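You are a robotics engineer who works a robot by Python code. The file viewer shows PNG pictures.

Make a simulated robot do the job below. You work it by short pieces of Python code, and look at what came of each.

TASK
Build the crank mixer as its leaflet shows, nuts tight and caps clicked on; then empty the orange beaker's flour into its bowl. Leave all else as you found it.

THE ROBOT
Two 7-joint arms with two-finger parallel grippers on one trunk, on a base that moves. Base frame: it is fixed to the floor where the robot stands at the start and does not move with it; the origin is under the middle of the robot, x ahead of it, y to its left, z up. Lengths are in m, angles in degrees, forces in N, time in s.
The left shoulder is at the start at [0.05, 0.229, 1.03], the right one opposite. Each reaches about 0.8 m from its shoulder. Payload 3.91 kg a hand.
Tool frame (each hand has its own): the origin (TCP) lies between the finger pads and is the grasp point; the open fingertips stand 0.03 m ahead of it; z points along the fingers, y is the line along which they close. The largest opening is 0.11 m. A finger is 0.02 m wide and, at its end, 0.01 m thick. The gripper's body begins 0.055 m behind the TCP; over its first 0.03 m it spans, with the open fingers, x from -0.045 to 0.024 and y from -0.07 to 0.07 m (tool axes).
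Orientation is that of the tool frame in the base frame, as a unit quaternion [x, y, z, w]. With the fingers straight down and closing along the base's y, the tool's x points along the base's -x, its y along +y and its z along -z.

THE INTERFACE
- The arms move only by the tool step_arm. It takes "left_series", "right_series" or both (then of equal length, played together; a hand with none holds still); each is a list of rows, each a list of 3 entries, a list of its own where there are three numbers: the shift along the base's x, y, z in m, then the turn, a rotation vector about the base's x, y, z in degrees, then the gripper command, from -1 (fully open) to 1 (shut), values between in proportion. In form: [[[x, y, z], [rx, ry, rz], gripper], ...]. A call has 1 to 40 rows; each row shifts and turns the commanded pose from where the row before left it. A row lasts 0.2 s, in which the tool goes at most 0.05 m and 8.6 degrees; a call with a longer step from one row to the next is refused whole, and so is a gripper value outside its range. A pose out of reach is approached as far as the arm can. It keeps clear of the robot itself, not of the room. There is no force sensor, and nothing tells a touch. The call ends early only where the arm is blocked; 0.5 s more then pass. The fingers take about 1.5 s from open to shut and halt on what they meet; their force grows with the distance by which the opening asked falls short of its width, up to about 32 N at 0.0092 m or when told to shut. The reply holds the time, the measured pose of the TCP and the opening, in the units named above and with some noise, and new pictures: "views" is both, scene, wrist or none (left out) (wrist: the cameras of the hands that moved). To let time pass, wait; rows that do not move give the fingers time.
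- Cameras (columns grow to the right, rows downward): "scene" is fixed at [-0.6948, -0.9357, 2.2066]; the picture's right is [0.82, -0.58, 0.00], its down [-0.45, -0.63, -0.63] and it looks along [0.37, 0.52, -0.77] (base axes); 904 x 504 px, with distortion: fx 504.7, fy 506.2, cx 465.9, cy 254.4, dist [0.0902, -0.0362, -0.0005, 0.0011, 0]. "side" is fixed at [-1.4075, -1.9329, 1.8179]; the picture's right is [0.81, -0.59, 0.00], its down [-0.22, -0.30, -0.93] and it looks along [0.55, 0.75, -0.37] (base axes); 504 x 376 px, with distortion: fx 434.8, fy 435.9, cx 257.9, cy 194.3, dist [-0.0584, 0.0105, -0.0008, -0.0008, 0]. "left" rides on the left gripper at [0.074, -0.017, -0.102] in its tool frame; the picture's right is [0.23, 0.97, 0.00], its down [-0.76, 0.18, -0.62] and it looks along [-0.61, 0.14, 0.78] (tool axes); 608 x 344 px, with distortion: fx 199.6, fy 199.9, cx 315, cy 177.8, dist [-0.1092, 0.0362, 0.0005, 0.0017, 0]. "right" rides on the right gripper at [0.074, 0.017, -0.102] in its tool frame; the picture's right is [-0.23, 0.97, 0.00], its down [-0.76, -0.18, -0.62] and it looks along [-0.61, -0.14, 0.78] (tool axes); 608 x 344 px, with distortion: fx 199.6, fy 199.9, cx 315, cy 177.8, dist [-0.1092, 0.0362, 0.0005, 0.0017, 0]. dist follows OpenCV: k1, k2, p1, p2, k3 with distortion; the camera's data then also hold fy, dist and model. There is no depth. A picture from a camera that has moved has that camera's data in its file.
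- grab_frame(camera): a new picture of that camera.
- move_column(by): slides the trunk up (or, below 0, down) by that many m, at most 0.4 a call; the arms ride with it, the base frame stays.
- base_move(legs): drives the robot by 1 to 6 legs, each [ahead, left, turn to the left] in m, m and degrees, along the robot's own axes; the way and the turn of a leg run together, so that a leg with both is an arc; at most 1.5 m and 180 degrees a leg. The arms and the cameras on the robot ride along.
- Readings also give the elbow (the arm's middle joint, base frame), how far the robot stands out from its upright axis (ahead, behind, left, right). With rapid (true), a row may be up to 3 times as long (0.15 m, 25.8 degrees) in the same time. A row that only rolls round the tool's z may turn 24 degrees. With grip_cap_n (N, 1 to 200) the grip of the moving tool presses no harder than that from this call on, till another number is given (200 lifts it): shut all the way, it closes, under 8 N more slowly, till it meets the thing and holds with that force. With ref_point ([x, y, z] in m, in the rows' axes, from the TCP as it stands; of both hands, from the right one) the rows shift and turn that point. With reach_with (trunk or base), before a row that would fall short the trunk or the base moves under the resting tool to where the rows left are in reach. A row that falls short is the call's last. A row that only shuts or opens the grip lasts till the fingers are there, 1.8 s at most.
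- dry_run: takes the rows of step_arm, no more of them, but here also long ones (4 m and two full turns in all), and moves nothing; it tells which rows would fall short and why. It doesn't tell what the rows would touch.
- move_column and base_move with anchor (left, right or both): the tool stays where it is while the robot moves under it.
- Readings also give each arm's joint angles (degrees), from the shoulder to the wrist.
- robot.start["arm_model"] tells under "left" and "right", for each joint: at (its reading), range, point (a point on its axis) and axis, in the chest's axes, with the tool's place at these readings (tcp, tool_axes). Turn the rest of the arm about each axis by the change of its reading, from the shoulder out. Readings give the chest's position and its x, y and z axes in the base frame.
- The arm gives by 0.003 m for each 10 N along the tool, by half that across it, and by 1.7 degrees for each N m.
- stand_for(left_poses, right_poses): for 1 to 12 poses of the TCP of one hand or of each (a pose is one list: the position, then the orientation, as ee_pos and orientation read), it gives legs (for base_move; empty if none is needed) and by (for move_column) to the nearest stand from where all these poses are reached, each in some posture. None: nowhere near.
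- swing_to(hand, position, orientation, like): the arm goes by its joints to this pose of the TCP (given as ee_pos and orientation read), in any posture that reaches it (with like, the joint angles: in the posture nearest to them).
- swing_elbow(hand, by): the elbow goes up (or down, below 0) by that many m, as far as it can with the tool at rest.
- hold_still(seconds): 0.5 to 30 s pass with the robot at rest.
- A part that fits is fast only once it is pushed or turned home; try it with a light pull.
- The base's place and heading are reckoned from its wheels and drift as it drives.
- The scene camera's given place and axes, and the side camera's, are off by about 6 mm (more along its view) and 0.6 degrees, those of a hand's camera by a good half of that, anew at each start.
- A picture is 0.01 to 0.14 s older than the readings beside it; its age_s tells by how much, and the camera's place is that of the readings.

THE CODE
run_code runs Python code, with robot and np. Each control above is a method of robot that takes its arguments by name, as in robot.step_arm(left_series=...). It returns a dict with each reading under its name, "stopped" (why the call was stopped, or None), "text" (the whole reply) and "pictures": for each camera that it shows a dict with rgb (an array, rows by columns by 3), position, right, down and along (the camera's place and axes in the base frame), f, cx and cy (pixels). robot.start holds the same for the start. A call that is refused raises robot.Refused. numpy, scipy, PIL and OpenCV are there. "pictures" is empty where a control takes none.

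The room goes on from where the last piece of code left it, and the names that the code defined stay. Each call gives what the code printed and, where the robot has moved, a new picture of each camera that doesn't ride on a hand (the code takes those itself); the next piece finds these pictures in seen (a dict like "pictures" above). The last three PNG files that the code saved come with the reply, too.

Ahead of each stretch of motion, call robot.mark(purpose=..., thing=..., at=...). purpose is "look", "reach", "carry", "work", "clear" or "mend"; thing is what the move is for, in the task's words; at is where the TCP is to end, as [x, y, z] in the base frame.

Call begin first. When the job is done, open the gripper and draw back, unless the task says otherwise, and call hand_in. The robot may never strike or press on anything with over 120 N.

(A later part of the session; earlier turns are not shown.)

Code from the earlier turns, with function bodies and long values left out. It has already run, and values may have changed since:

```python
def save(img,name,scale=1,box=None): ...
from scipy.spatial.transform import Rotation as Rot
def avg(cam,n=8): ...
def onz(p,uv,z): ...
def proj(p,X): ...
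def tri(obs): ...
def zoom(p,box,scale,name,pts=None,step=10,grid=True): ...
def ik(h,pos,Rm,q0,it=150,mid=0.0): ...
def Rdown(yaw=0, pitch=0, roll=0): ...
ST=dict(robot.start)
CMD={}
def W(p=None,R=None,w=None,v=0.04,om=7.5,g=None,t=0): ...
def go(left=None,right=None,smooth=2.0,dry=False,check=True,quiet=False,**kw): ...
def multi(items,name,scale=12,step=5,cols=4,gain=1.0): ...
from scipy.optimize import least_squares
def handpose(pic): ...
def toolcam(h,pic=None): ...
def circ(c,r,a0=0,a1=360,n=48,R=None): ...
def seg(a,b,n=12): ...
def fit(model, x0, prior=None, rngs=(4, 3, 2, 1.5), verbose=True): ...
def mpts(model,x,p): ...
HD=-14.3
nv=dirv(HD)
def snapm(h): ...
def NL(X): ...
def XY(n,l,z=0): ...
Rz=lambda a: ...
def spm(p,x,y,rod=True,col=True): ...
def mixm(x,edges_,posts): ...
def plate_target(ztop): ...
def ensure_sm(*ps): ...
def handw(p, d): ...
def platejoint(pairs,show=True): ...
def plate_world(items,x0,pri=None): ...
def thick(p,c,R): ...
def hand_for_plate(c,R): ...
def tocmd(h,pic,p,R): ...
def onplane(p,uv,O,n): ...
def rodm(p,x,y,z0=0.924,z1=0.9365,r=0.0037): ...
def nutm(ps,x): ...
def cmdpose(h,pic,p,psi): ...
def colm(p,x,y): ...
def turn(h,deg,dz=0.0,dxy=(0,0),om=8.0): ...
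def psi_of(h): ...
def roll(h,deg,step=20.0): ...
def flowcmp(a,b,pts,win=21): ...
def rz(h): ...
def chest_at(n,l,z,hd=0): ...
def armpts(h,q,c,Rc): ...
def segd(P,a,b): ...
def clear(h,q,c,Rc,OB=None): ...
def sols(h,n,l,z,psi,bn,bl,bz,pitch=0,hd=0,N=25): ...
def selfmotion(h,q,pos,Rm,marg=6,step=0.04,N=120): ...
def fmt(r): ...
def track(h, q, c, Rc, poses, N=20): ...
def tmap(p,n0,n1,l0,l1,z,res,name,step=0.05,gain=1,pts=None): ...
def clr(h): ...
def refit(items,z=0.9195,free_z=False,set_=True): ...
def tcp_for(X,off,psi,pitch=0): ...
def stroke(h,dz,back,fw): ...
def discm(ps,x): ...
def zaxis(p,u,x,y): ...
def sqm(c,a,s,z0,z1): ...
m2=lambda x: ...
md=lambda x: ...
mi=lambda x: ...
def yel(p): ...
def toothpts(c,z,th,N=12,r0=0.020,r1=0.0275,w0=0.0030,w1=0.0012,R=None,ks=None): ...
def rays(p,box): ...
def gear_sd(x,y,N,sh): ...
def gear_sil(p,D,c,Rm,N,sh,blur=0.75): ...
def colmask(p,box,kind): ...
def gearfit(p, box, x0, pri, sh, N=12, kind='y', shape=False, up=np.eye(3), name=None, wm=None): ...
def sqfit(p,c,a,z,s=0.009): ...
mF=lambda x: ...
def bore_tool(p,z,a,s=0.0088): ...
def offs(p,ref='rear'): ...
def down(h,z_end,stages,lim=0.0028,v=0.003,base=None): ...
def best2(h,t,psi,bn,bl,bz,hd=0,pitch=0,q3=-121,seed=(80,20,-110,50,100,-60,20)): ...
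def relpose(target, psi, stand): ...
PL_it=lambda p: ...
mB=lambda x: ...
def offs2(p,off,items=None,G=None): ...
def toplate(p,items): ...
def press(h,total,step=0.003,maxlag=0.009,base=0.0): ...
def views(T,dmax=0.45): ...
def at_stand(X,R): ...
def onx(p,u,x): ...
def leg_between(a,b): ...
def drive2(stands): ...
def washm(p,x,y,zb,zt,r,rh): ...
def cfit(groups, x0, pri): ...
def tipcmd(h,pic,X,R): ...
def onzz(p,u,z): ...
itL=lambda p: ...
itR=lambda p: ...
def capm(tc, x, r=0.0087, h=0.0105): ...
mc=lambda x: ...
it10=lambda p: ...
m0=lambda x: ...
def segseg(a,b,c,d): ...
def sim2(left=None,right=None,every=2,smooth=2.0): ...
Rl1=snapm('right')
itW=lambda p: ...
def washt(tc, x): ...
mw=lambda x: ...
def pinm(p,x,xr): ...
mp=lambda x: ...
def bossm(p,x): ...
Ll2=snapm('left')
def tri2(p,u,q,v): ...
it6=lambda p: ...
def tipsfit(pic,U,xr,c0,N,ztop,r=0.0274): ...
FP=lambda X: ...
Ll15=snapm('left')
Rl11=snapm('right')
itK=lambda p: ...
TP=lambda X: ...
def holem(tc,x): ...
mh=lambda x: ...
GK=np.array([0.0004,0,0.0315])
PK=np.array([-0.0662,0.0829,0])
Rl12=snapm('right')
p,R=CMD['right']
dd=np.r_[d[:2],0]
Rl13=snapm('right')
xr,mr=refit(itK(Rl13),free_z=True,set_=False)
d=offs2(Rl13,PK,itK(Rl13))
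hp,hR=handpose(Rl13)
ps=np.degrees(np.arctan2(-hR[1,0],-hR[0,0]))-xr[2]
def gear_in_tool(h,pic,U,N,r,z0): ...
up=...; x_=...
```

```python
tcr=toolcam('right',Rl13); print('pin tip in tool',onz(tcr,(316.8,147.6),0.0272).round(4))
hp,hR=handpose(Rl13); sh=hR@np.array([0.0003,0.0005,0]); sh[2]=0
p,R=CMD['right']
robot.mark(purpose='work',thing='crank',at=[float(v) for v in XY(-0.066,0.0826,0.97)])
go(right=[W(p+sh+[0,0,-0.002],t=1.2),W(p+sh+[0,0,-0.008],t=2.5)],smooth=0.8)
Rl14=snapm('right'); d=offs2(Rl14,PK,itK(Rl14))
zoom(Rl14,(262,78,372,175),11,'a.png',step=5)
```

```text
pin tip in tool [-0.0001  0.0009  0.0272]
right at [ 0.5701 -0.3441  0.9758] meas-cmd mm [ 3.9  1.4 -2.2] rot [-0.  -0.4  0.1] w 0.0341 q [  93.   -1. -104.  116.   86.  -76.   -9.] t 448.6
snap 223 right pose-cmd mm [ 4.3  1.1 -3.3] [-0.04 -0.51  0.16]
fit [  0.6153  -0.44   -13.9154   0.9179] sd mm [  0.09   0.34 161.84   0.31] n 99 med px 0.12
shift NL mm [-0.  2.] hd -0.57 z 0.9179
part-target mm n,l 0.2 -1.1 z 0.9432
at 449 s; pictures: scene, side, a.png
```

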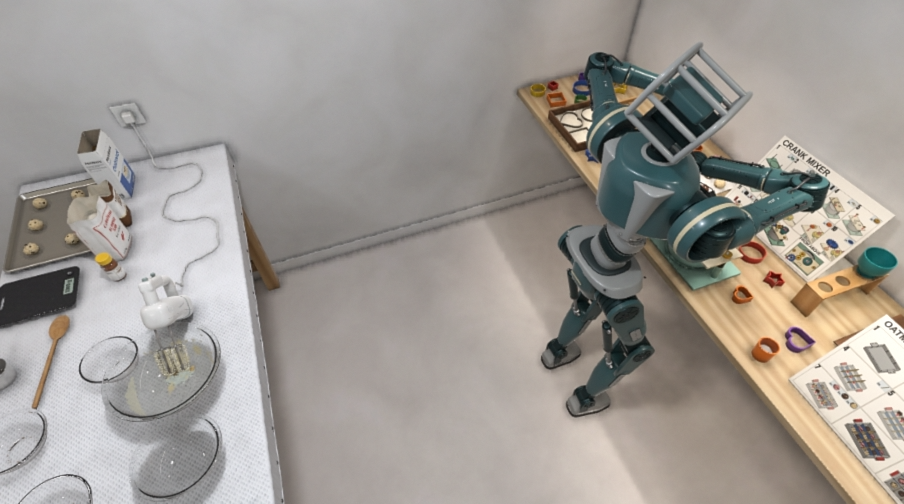

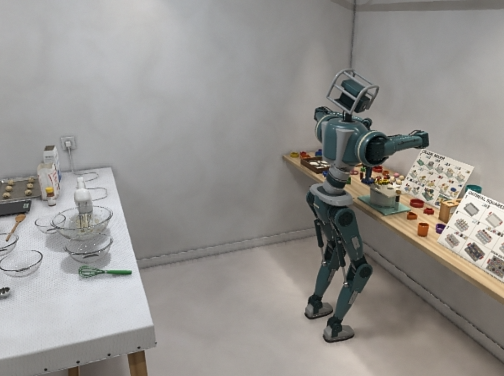

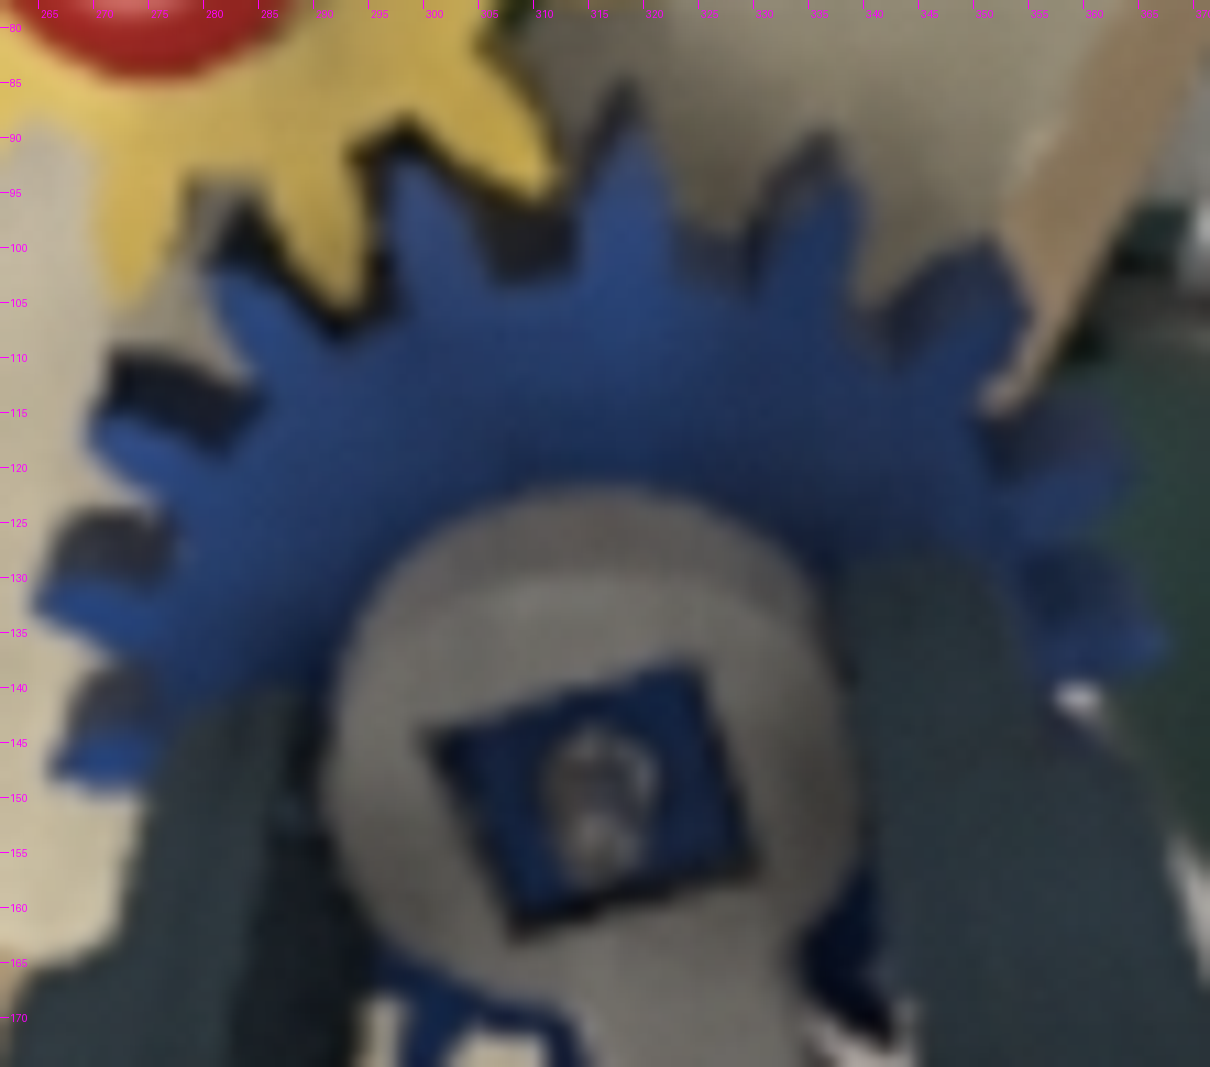

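```python
tcr=toolcam('right',Rl14)
def holem2(tc,x):
    Rc=Rot.from_rotvec([0,np.radians(x[4]),0]).as_matrix()@Rdown(0).T@Rz(x[3]); c=np.array(x[:3]); s=0.0186/2
    P=[c+Rc@[a*s,b*s,0] for a,b in((-1,-1),(-1,1),(1,1),(1,-1))]
    out=[(tc,seg(P[i]+(P[(i+1)%4]-P[i])*0.15,P[i]+(P[(i+1)%4]-P[i])*0.85,10)) for i in range(4)]
    v=Rc.T@(np.array(tc['position'])-c); a=np.degrees(np.arctan2(v[1],v[0]))
    out.append((tc,circ(c-0.0088*Rc[:,2],0.0179,a-55,a+55,14,R=Rc)))
    out.append((tc,circ(c,0.0179,a-40,a+40,10,R=Rc)))
    out.append((tc,circ(c,0.0179,a+120,a+160,8,R=Rc)))
    return out
for pic in(Rl13,Rl14):
    tc=toolcam('right',pic); mh=lambda x:holem2(tc,x)
    xk=fit(mh,[0.0004,0,0.023,3.5,0],[.002,.001,.0005,2,8],(2.5,2,1.5,1.2))
x_,up=gear_in_tool('right',Rl14,[(265.7,147.5),(264.3,132.3),(269.2,116.5),(281.2,102.2),(298.3,91.7),(318.5,89.3),(338,94),(355,106),(364.3,120.5),(367.7,136)],18,0.0397,0.037)
multi([(Rl13,(280,110,355,215)),(Rl14,(280,110,355,215),mpts(mh,xk,tc))],'a.png',scale=9,step=5,gain=1.4)
```

```text
fit [ 0.0004 -0.      0.0228  4.1041  0.9925] sd mm [  0.2    0.09   0.37 793.61 684.53] n 68 med px 0.08
fit [-0.      0.0002  0.0227  4.1784  6.7536] sd mm [  0.21   0.09   0.38 827.77 583.83] n 71 med px 0.16
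centre in tool [-0.0002  0.0001  0.0358] teeth rel. hand 4.24 res px 0.8
at 449 s; pictures: a.png
```

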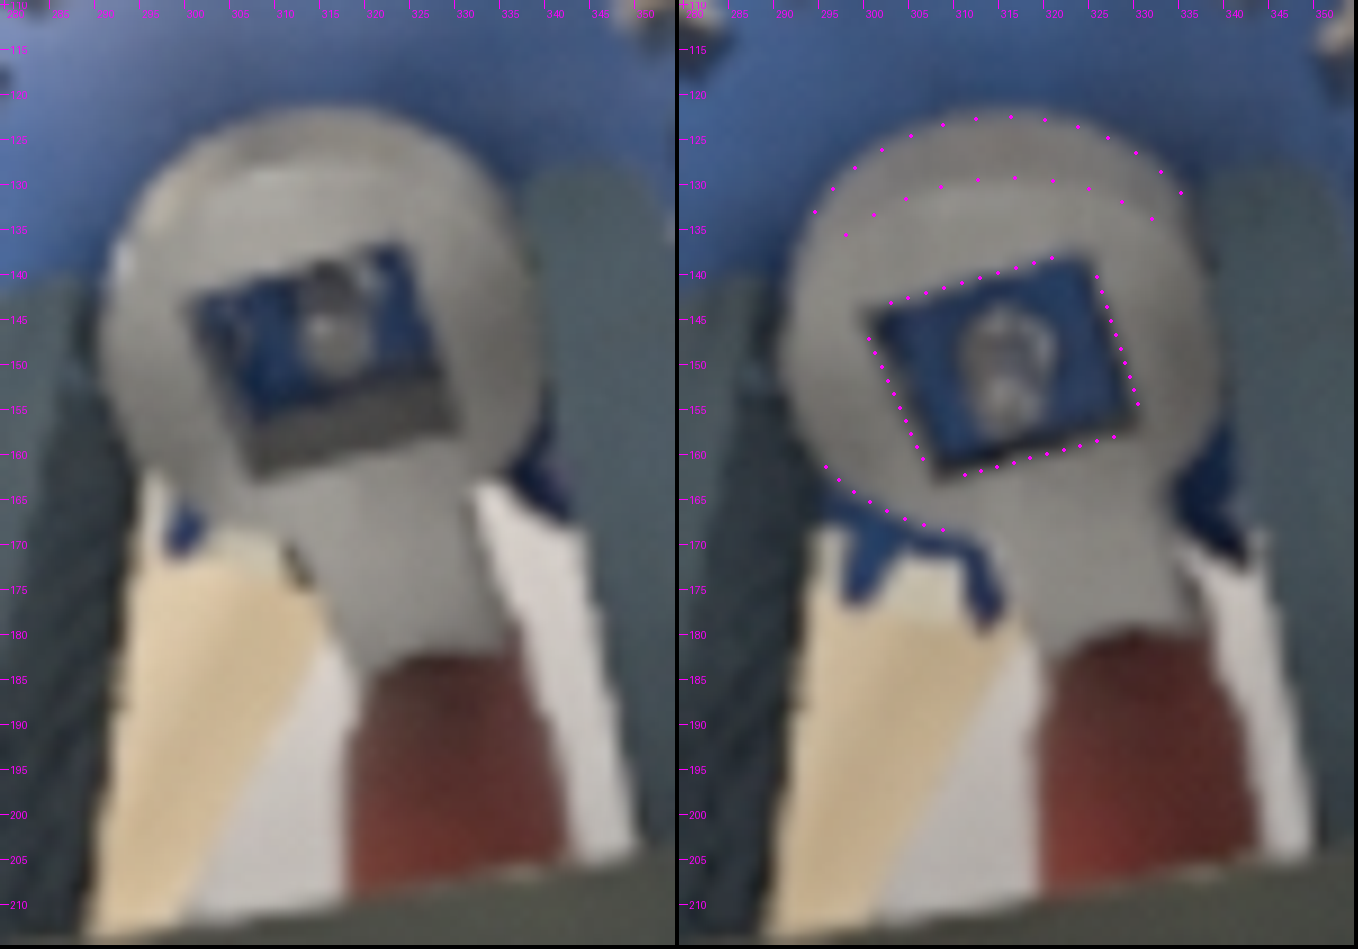

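```python
p,R=CMD['right']
go(right=[W(p+[0,0,-0.0065],t=2.5)],smooth=0.8)
Rl15=snapm('right')
tc=toolcam('right',Rl15); mh=lambda x:holem2(tc,x)
xk=fit(mh,[0.0004,0,0.023,4,3],[.002,.001,.001,2,8],(2.5,2,1.5,1.2))
zoom(Rl15,(255,82,378,215),8,'a.png',mpts(mh,xk,tc),step=5)
```

```text
right at [ 0.5698 -0.3442  0.9733] meas-cmd mm [3.6 1.3 1.8] rot [-0.1 -0.5  0.2] w 0.0343 q [  93.   -2. -104.  115.   86.  -76.   -9.] t 449.6
snap 224 right pose-cmd mm [4.3 1.2 1.6] [-0.16 -0.55  0.13]
fit [0.0004 0.0002 0.0225 5.3217 1.5396] sd mm [  0.25   0.09   0.47 789.76 669.65] n 72 med px 0.07
at 450 s; pictures: scene, side, a.png
```

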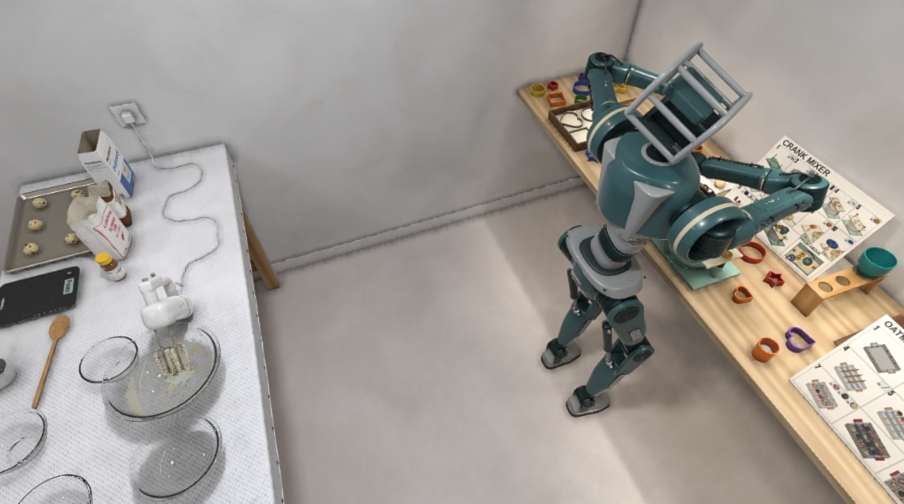

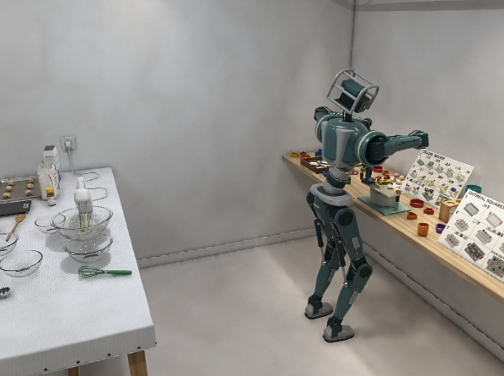

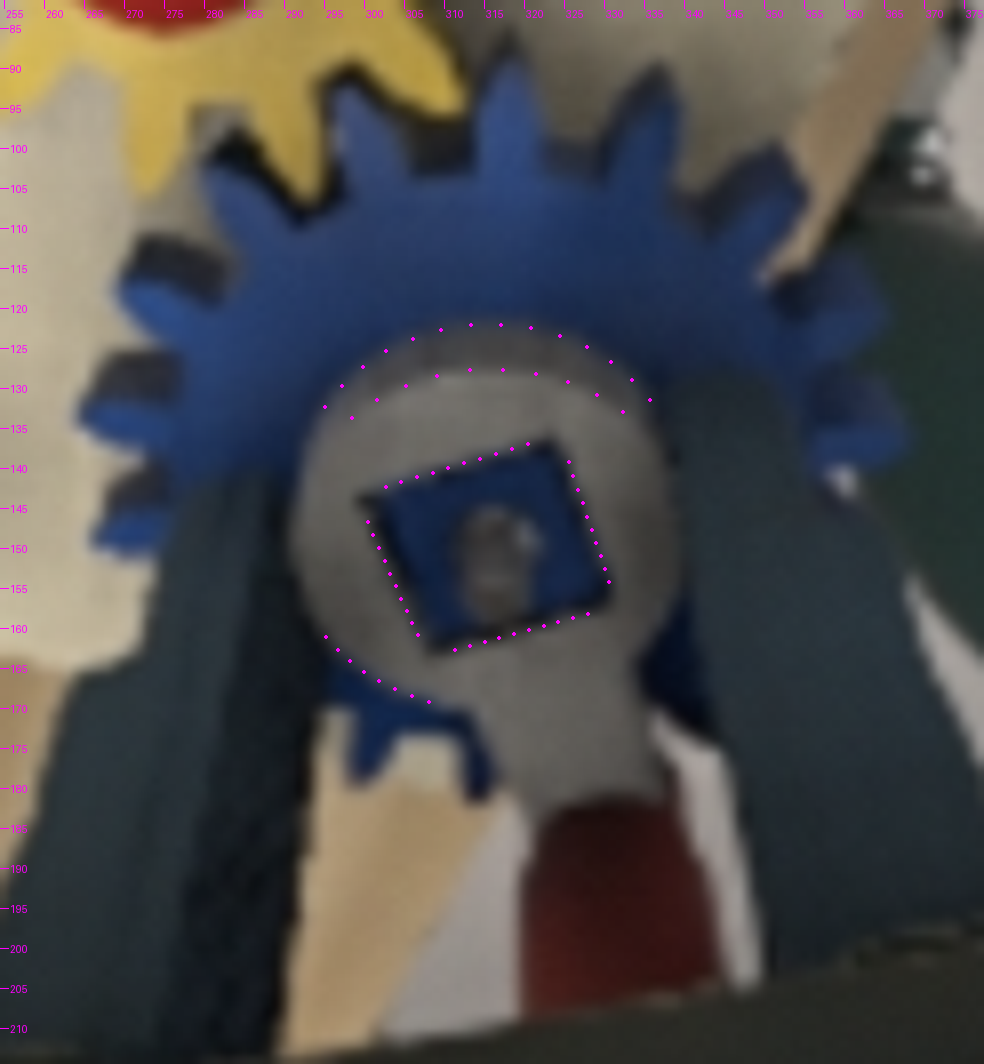

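```python
x_,up=gear_in_tool('right',Rl15,[(265.7,149),(264,133),(268.8,117),(280.3,102.7),(298,92),(318.3,89.7),(338,94),(355,106),(365,120.5),(368,136),(313.5,181.5),(298.7,179.8)],18,0.0397,0.034)
lg=press('right',0.004,step=0.002,maxlag=0.0085,base=-0.0033)
Rl16=snapm('right')
multi([(Rl15,(255,82,378,215)),(Rl16,(255,82,378,215))],'a.png',scale=6,step=10,gain=1.4)
```

```text
centre in tool [-0.0001  0.0001  0.0349] teeth rel. hand 4.66 res px 0.91
z 0.9733 lag 7.1 mm  w 0.0343
z 0.9732 lag 9.0 mm  w 0.0343
snap 225 right pose-cmd mm [3.4 1.4 4.8] [-0.24 -0.72  0.1 ]
at 451 s; pictures: scene, side, a.png
```

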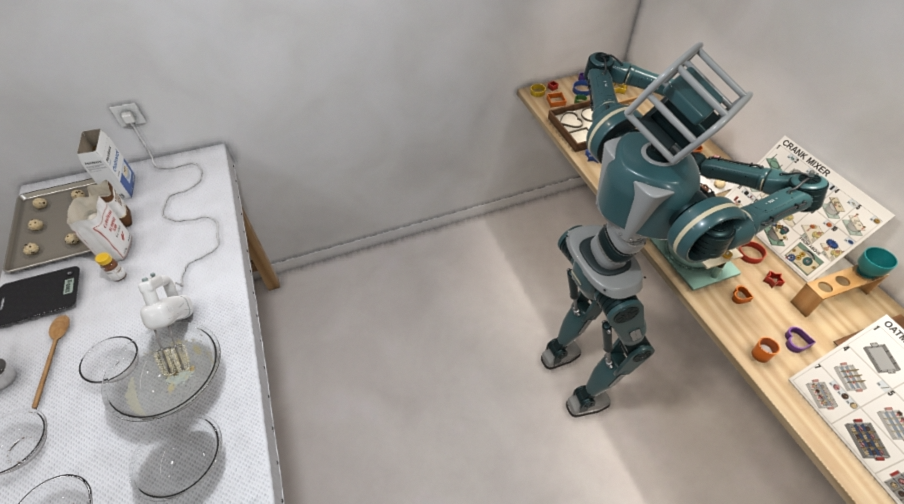

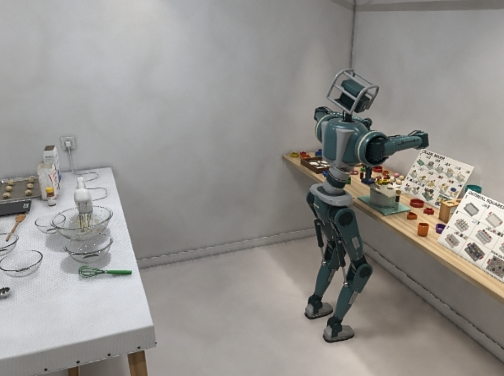

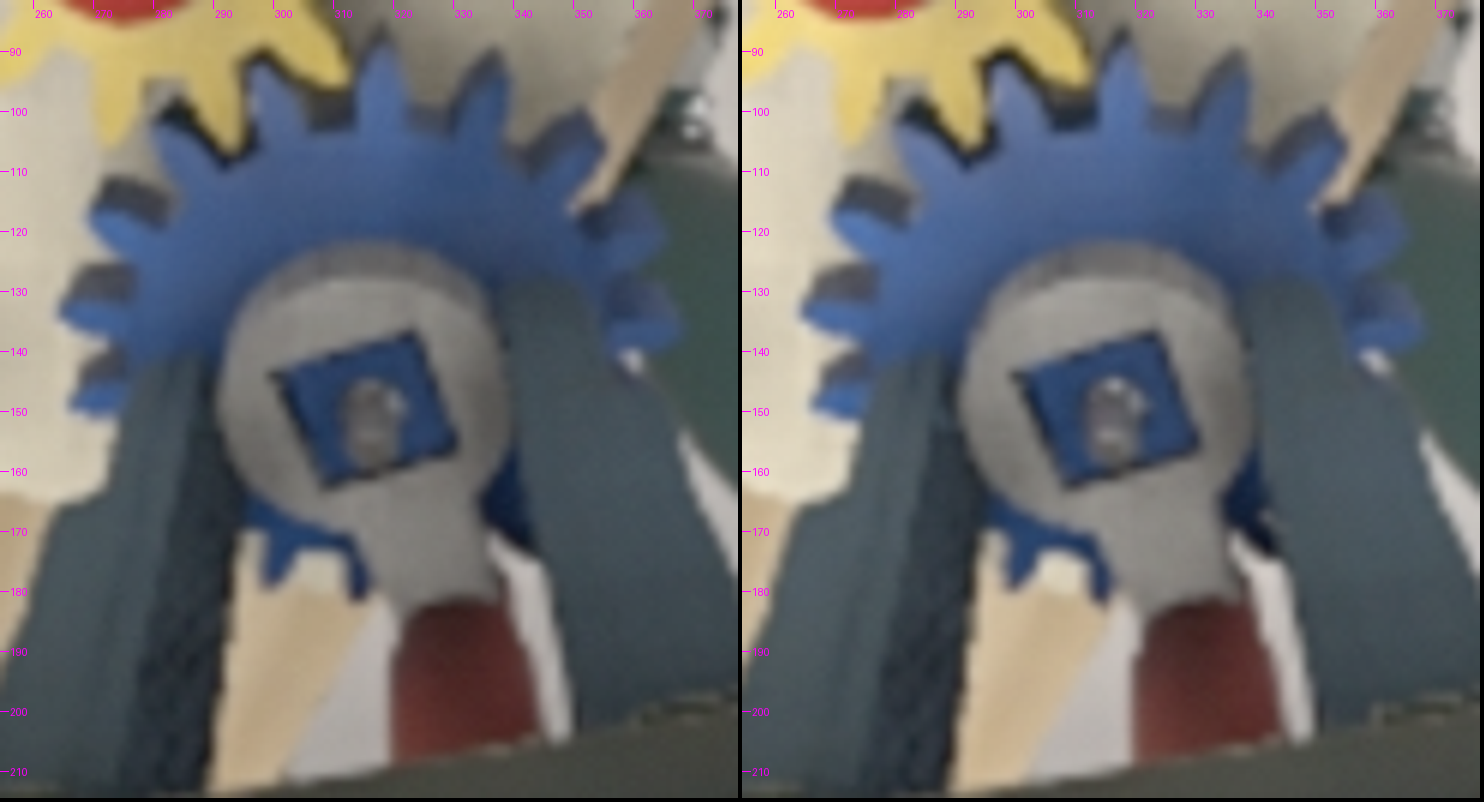

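```python
itK2=lambda p:[(p,'F',0.5,0.64),(p,'B',0.8,0.97),(p,'L',0.85,0.97),(p,'L',0.40,0.48)]
for pic in(Rl11,Rl12,Rl13,Rl14,Rl15,Rl16):
    xr,mr=refit(itK2(pic),free_z=True,set_=False); hp,hR=handpose(pic); print('   TCP over plate',(hp[2]-xr[3]).round(4),'TCP',hp[2].round(4))
zoom(Rl16,(150,0,440,200),4.8,'a.png',mpts(mr,xr,Rl16),step=20)
multi([(Ll2,(298,122,338,164)),(Ll15,(298,122,338,164)),(Rl16,(295,130,335,172))],'b.png',scale=12,step=5,gain=2.0)
```

```text
fit [  0.6137  -0.441  -13.9065   0.9181] sd mm [  0.1    0.25 127.06   0.3 ] n 120 med px 0.12
shift NL mm [-1.3  0.6] hd -0.56 z 0.9181
   TCP over plate 0.0786 TCP 0.9967
fit [  0.6142  -0.4405 -13.7997   0.9193] sd mm [  0.08   0.23 123.19   0.26] n 119 med px 0.12
shift NL mm [-0.9  1.2] hd -0.45 z 0.9193
   TCP over plate 0.065 TCP 0.9843
fit [  0.6132  -0.4405 -14.1098   0.9175] sd mm [  0.09   0.25 127.81   0.28] n 117 med px 0.13
shift NL mm [-1.9  1. ] hd -0.76 z 0.9175
   TCP over plate 0.0648 TCP 0.9823
fit [  0.6153  -0.4399 -13.9541   0.9178] sd mm [  0.08   0.33 156.77   0.3 ] n 101 med px 0.12
shift NL mm [-0.   2.1] hd -0.61 z 0.9178
   TCP over plate 0.0569 TCP 0.9747
fit [  0.6149  -0.4401 -14.0131   0.9187] sd mm [  0.09   0.34 162.96   0.31] n 99 med px 0.13
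shift NL mm [-0.3  1.9] hd -0.67 z 0.9187
   TCP over plate 0.0544 TCP 0.9731
fit [  0.6141  -0.4406 -13.9032   0.9184] sd mm [  0.09   0.34 162.01   0.31] n 99 med px 0.13
shift NL mm [-1.   1.1] hd -0.56 z 0.9184
   TCP over plate 0.054 TCP 0.9723
at 451 s; pictures: a.png, b.png
```

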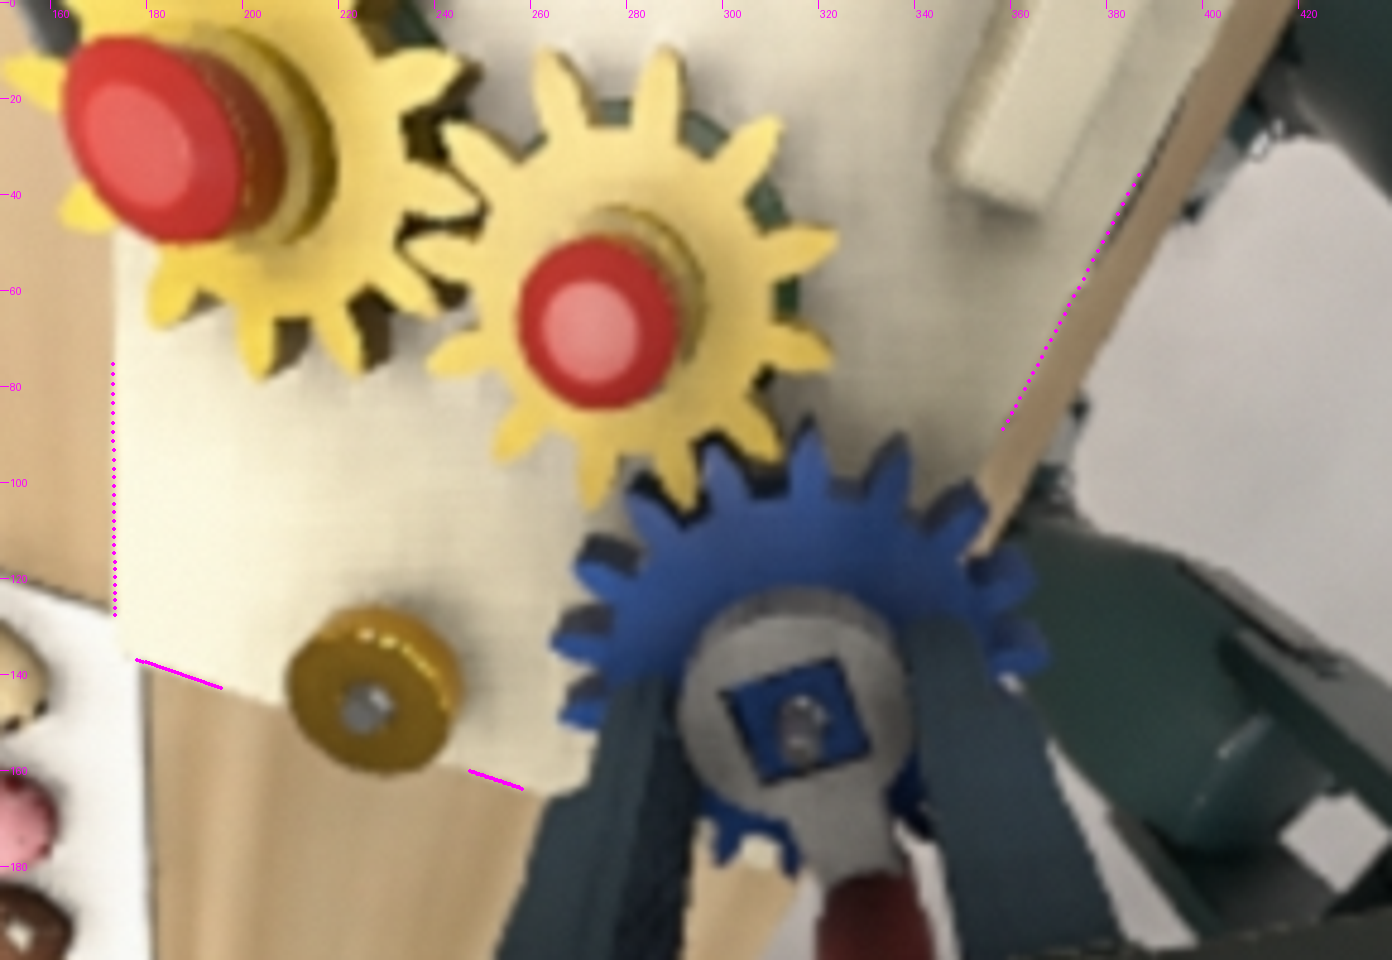

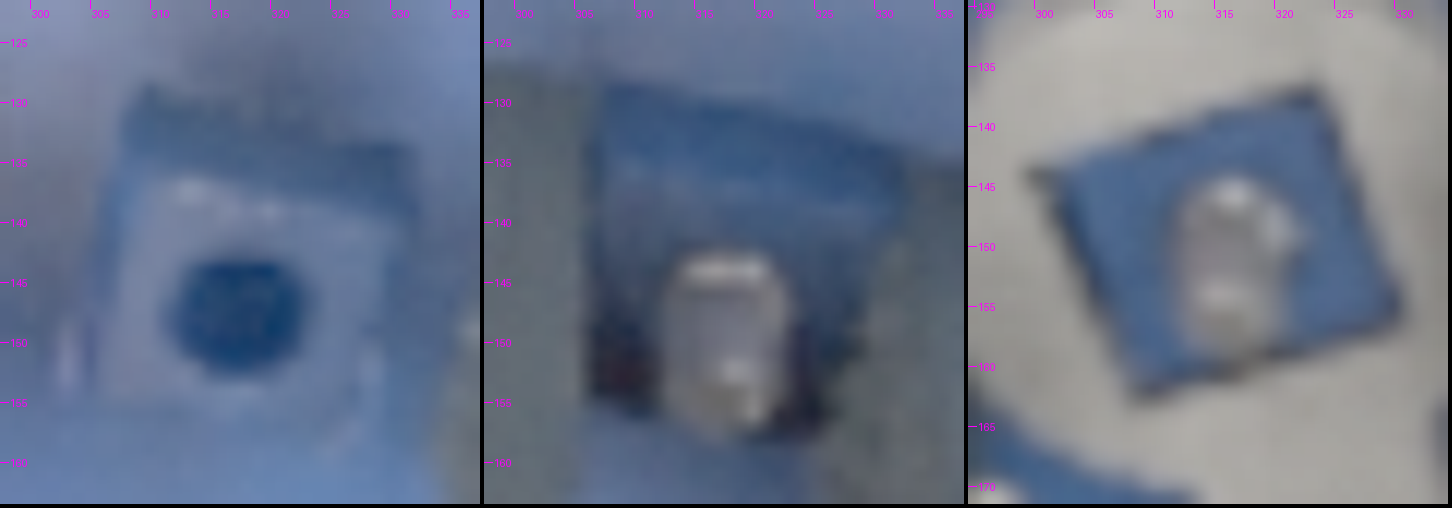

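```python
p,R=CMD['right']
robot.mark(purpose='clear',thing='crank',at=[float(v) for v in XY(-0.066,0.0826,1.03)])
go(right=[W(p+[0,0,0.0075],t=1.5),W(p+[0,0,0.008],w=0.046,t=2)],smooth=0.6)
Rl17=snapm('right')
multi([(Rl16,(255,82,378,215)),(Rl17,(255,82,378,215))],'a.png',scale=6,step=10,gain=1.4)
```

```text
right at [ 0.5705 -0.3442  0.9709] meas-cmd mm [ 4.3  1.3 -4.6] rot [-0.  -0.3 -0.3] w 0.046 q [  93.   -2. -105.  115.   86.  -76.   -8.] t 452.0
snap 226 right pose-cmd mm [ 4.2  1.1 -5.3] [-0.11 -0.32 -0.34]
at 452 s; pictures: scene, side, a.png
```

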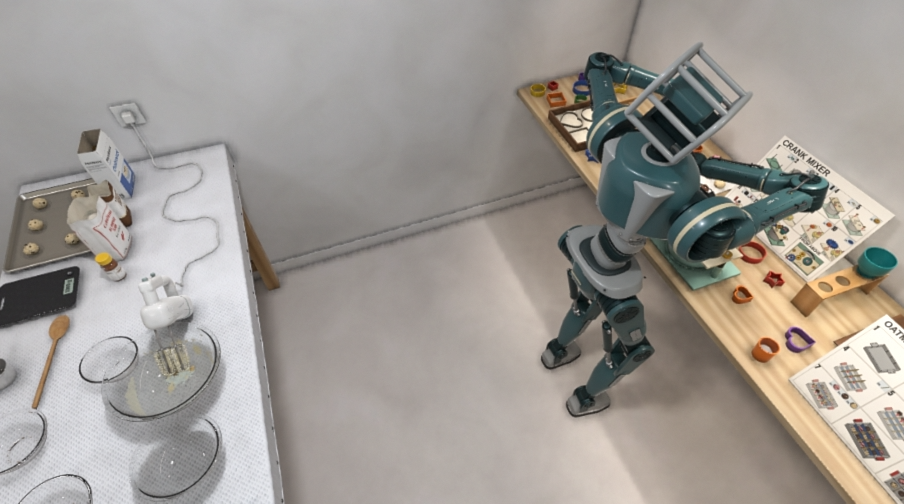

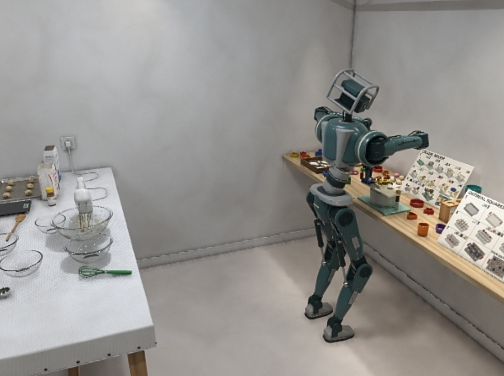

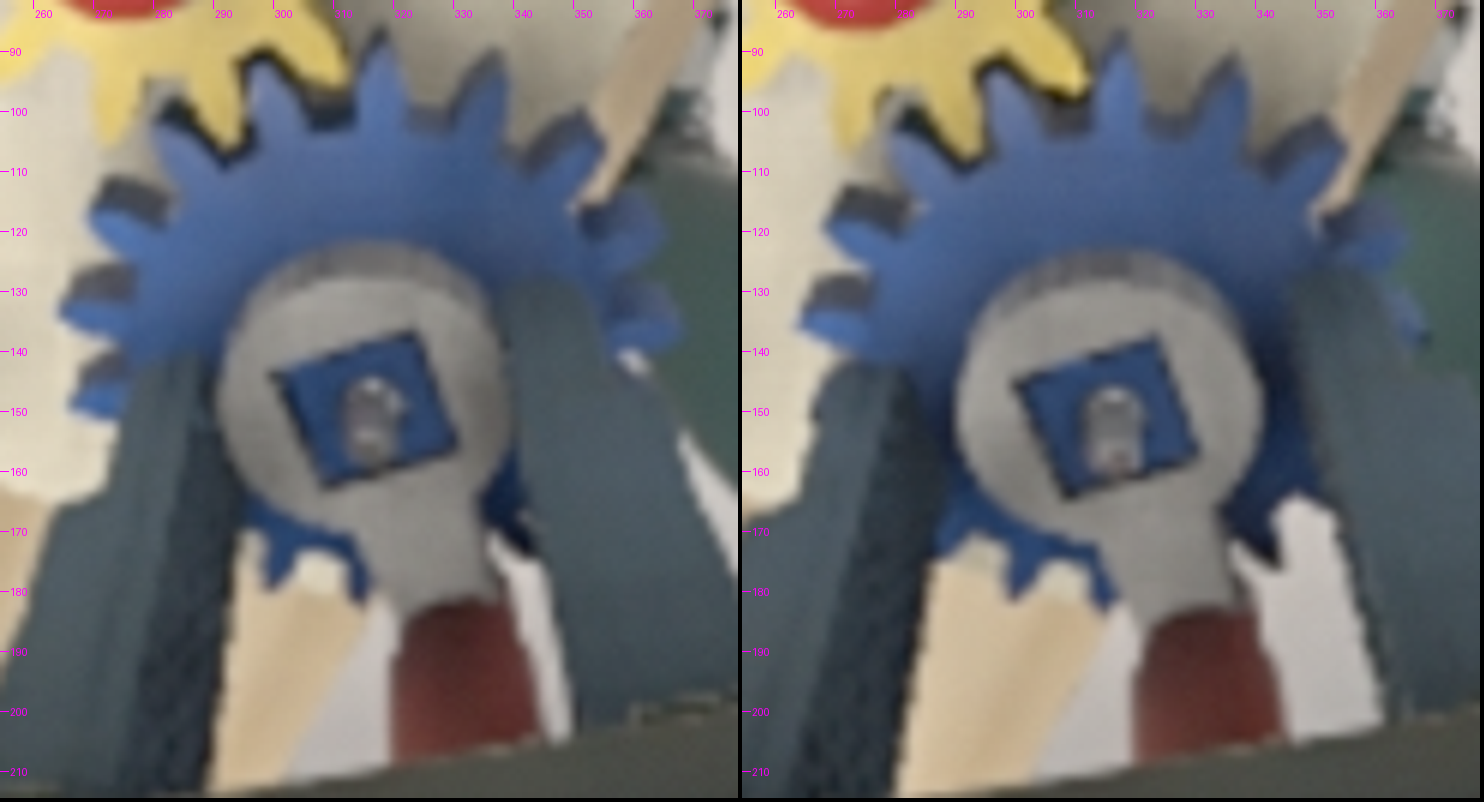

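```python
multi([(Rl11,(10,170,150,260)),(Rl1,(500,170,608,250))],'a.png',scale=6,step=10)
print(NL(onz(Rl11,(57.3,227.3),0.806)),NL(onz(Rl1,(578,229.3),0.806)),tri([(Rl11,(57.3,227.3)),(Rl1,(578,229.3))]))
Sc=avg('scene',1)
tmap(Sc,0.05,0.5,0.1,0.9,0.802,0.0008,'b.png',0.05)
```

```text
[0.4159 0.6668 0.806 ] [0.4162 0.6706 0.806 ] (array([1.1844, 0.1207, 0.8011]), [array([-0.3,  0.2]), array([-0.3, -0.2])])
at 452 s; pictures: a.png, b.png
```

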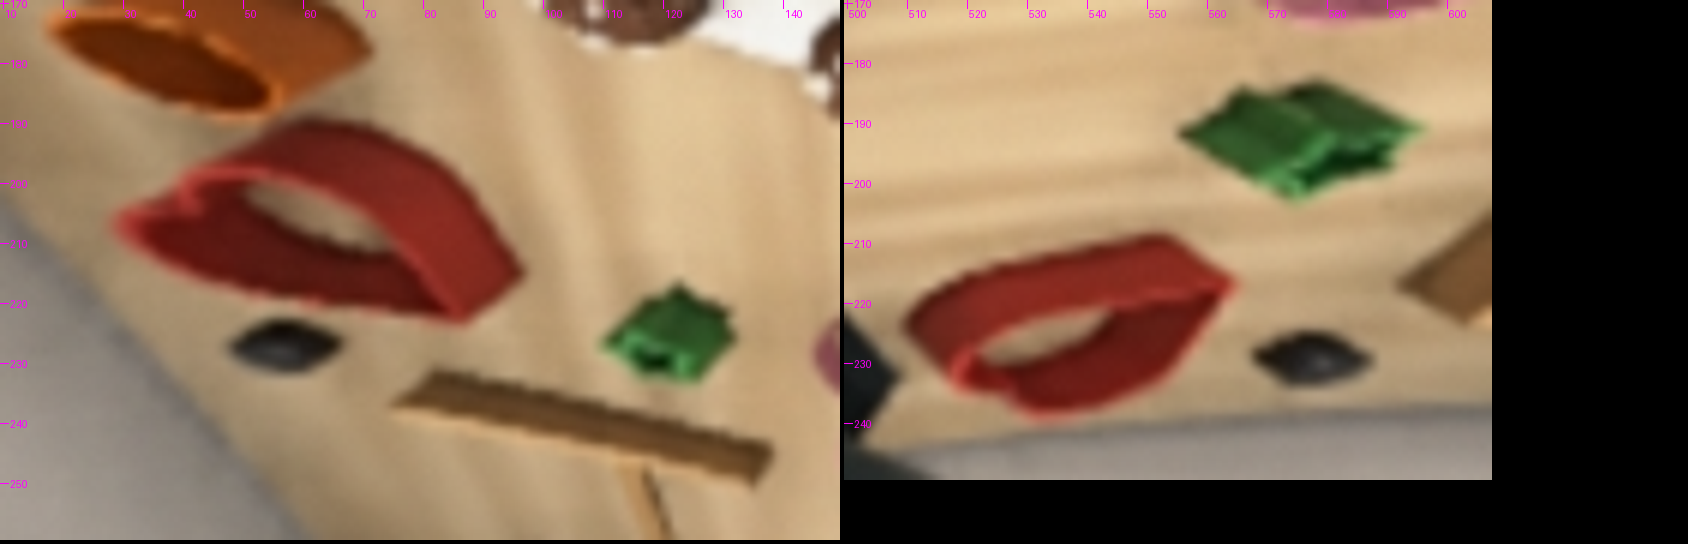

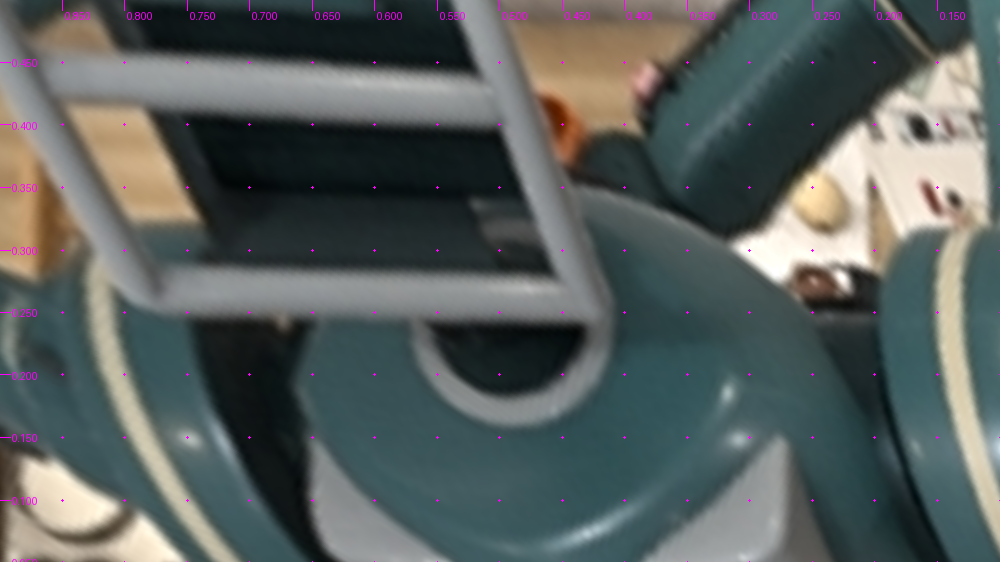

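```python
print('wall',[NL(onz(Rl1,u,0.802)).round(3) for u in((560,239.5),(600,237.3))],[NL(onz(Rl11,u,0.802)).round(3) for u in((20,213),(50,246))])
BC=XY(0.413,0.669,0.802)
for st,pit,zc in(((-0.262,0.42,0),20,1.225),((-0.262,0.42,0),20,1.18),((-0.262,0.42,0),15,1.17),((-0.262,0.42,0),25,1.225),((-0.30,0.45,-20),20,1.225),((-0.33,0.50,-35),15,1.225)):
    c,Rc=chest_at(st[0],st[1],zc,st[2]); R_=Rdown(HD+0,pit); p_=BC+[0,0,0.005]-R_@[0,0,0.03]
    q,e1,e2=ik('left',Rc.T@(p_-c),Rc.T@R_,np.array(ST['left_joint angles'],float),200)
    P,tcp,R=armpts('left',q,c,Rc); print(st,pit,zc,q.round(0),round(e1,4),'sh-wrist',np.linalg.norm(P[5]-P[1]).round(3),'wrist',NL(P[5]).round(3),'elbow',NL(P[3]).round(2))
```

```text
wall [array([0.471, 0.665, 0.802]), array([0.471, 0.744, 0.802])] [array([0.467, 0.63 , 0.802]), array([0.47 , 0.796, 0.802])]
(-0.262, 0.42, 0) 20 1.225 [  71.   21.  -96.   38. -100.   49. -157.] 0.0 sh-wrist 0.589 wrist [0.338 0.669 1.014] elbow [0.07 0.74 1.13]
(-0.262, 0.42, 0) 20 1.18 [  76.   25.  -97.   47. -101.   54. -152.] 0.0 sh-wrist 0.575 wrist [0.338 0.669 1.014] elbow [0.07 0.76 1.11]
(-0.262, 0.42, 0) 15 1.17 [  76.   21.  -94.   39.  -97.   61. -159.] 0.0 sh-wrist 0.588 wrist [0.356 0.669 1.019] elbow [0.08 0.74 1.1 ]
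(-0.262, 0.42, 0) 25 1.225 [  72.   25. -100.   47. -105.   44. -148.] 0.0 sh-wrist 0.576 wrist [0.32  0.669 1.006] elbow [0.06 0.76 1.13]
(-0.3, 0.45, -20) 20 1.225 [  68.   49.  -94.   57. -104.   48. -143.] 0.0 sh-wrist 0.555 wrist [0.338 0.669 1.014] elbow [0.09 0.78 1.14]
(-0.33, 0.5, -35) 15 1.225 [  62.   62.  -86.   58. -100.   52. -144.] 0.0 sh-wrist 0.553 wrist [0.356 0.669 1.019] elbow [0.11 0.79 1.15]
at 452 s; pictures: none, as the robot has not moved
```

```python
stB=(-0.305,0.45,-20); psiC=5; pitC=15
RB=Rdown(HD+psiC,pitC); pB=BC+[0,0,0.085]-0.012*nv-RB@[0,0,0.03]
pT,_=relpose(pB,psiC,stB); b=ST['robot x, y, heading']; RT=Rz(b[2]-(HD+stB[2]))@RB
print(NL(pB),NL(pT))
pr,Rr_=CMD['right']
wr=[W(pr+[0,0,0.03],v=0.02),W(pr+[0,0,0.075],v=0.03),W(XY(0.0,-0.04,1.06),Rdown(HD+105)),W(XY(0.05,-0.17,1.06),Rdown(HD+85))]
wl=[W(XY(0.2,0.41,1.0)),W(pT,RT,w=0.04)]
sim2(wl,wr)
```

```text
[0.3933 0.6683 0.916 ] [0.2701 0.4613 0.916 ]
0 L [0.07 0.33 1.03] [  99.   72. -102.  119.  -89.   86. -118.] R [-0.07   0.083  0.976] [  91.   -1. -103.  116.   85.  -78.   -9.] d 0.238 leaf 0.82 0.35 0.0 0.0
2 L [0.103 0.351 1.022] [  92.   70.  -95.  111.  -91.   87. -124.] R [-0.07   0.083  0.993] [  92.   -0. -100.  117.   88.  -80.   -9.] d 0.258 leaf 0.84 0.35 0.0 0.0
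4 L [0.169 0.391 1.007] [  88.   63.  -93.   91.  -91.   85. -137.] R [-0.067  0.079  1.038] [ 99.   1. -96. 118.  95. -81.  -9.] d 0.259 leaf 0.84 0.37 0.0 0.0
6 L [0.224 0.428 0.971] [  83.   58.  -93.   76.  -95.   77. -142.] R [-0.039  0.03   1.055] [102.  12. -96. 122.  98. -80.  -8.] d 0.312 leaf 0.84 0.34 0.0 0.0
8 L [0.264 0.457 0.923] [  77.   53.  -92.   66. -101.   65. -140.] R [-0.004 -0.035  1.059] [103.  27. -98. 126.  98. -82.  -9.] d 0.384 leaf 0.84 0.29 0.0 0.0
10 L [0.27  0.461 0.916] [  76.   52.  -92.   64. -102.   63. -140.] R [ 0.024 -0.103  1.06 ] [102.  41. -98. 127.  97. -84. -11.] d 0.454 leaf 0.84 0.27 0.0 0.0
12 L [0.27  0.461 0.916] [  76.   52.  -92.   64. -102.   63. -140.] R [ 0.047 -0.162  1.06 ] [101.  52. -97. 125.  96. -87. -14.] d 0.458 leaf 0.84 0.27 0.0 0.0
13 L [0.27  0.461 0.916] [  76.   52.  -92.   64. -102.   63. -140.] R [ 0.05 -0.17  1.06] [100.  53. -97. 125.  96. -88. -14.] d 0.458 leaf 0.84 0.26 0.0 0.0
at 452 s; pictures: none, as the robot has not moved
```

```python
robot.mark(purpose='reach',thing='black cap',at=[float(v) for v in pB])
go(left=wl,right=wr)
Rm0=snapm('right')
drive2([stB])
Lm1=snapm('left'); Rm1=snapm('right')
save(Lm1['rgb'],'a.png',2); save(Rm0['rgb'],'b.png',2); save(Rm1['rgb'],'c.png',2)
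```

```text
left at [ 0.9849 -0.0557  0.9175] meas-cmd mm [ 0.8 -0.2  1.5] rot [-0.1 -0.1  0.3] w 0.0401 q [  88.   51. -112.   64.  -91.   56. -139.] t 455.0
right at [ 0.6262 -0.6186  1.0549] meas-cmd mm [ 2.   0.3 -5.1] rot [-0.4 -0.6 -0.2] w 0.046 q [ 103.   52. -101.  125.   96.  -85.  -14.] t 455.0
snap 227 right pose-cmd mm [ 2.4  0.9 -5.6] [-0.5 -0.6 -0.2]
base [0.4251, 0.0728, -32.9] [-0.3034  0.457   0.    ] -19.6 t 459.3
left at [1.1543 0.1311 0.9178] meas-cmd mm [ 2.2 -0.4  1.8] rot [-0.2  0.   0.3] w 0.0401 q [  88.   51. -112.   64.  -91.   56. -139.] t 459.3
right at [ 0.6286 -0.2827  1.0551] meas-cmd mm [ 1.7 -0.6 -4.9] rot [-0.7 -0.4 -0.1] w 0.046 q [ 103.   52. -101.  125.   96.  -85.  -14.] t 459.3
snap 228 left pose-cmd mm [ 2.4 -1.   1.4] [-0.15 -0.01  0.28]
snap 229 right pose-cmd mm [ 1.7 -0.1 -5.6] [-0.68 -0.38 -0.2 ]
at 459 s; pictures: scene, side, a.png, b.png, c.png
```

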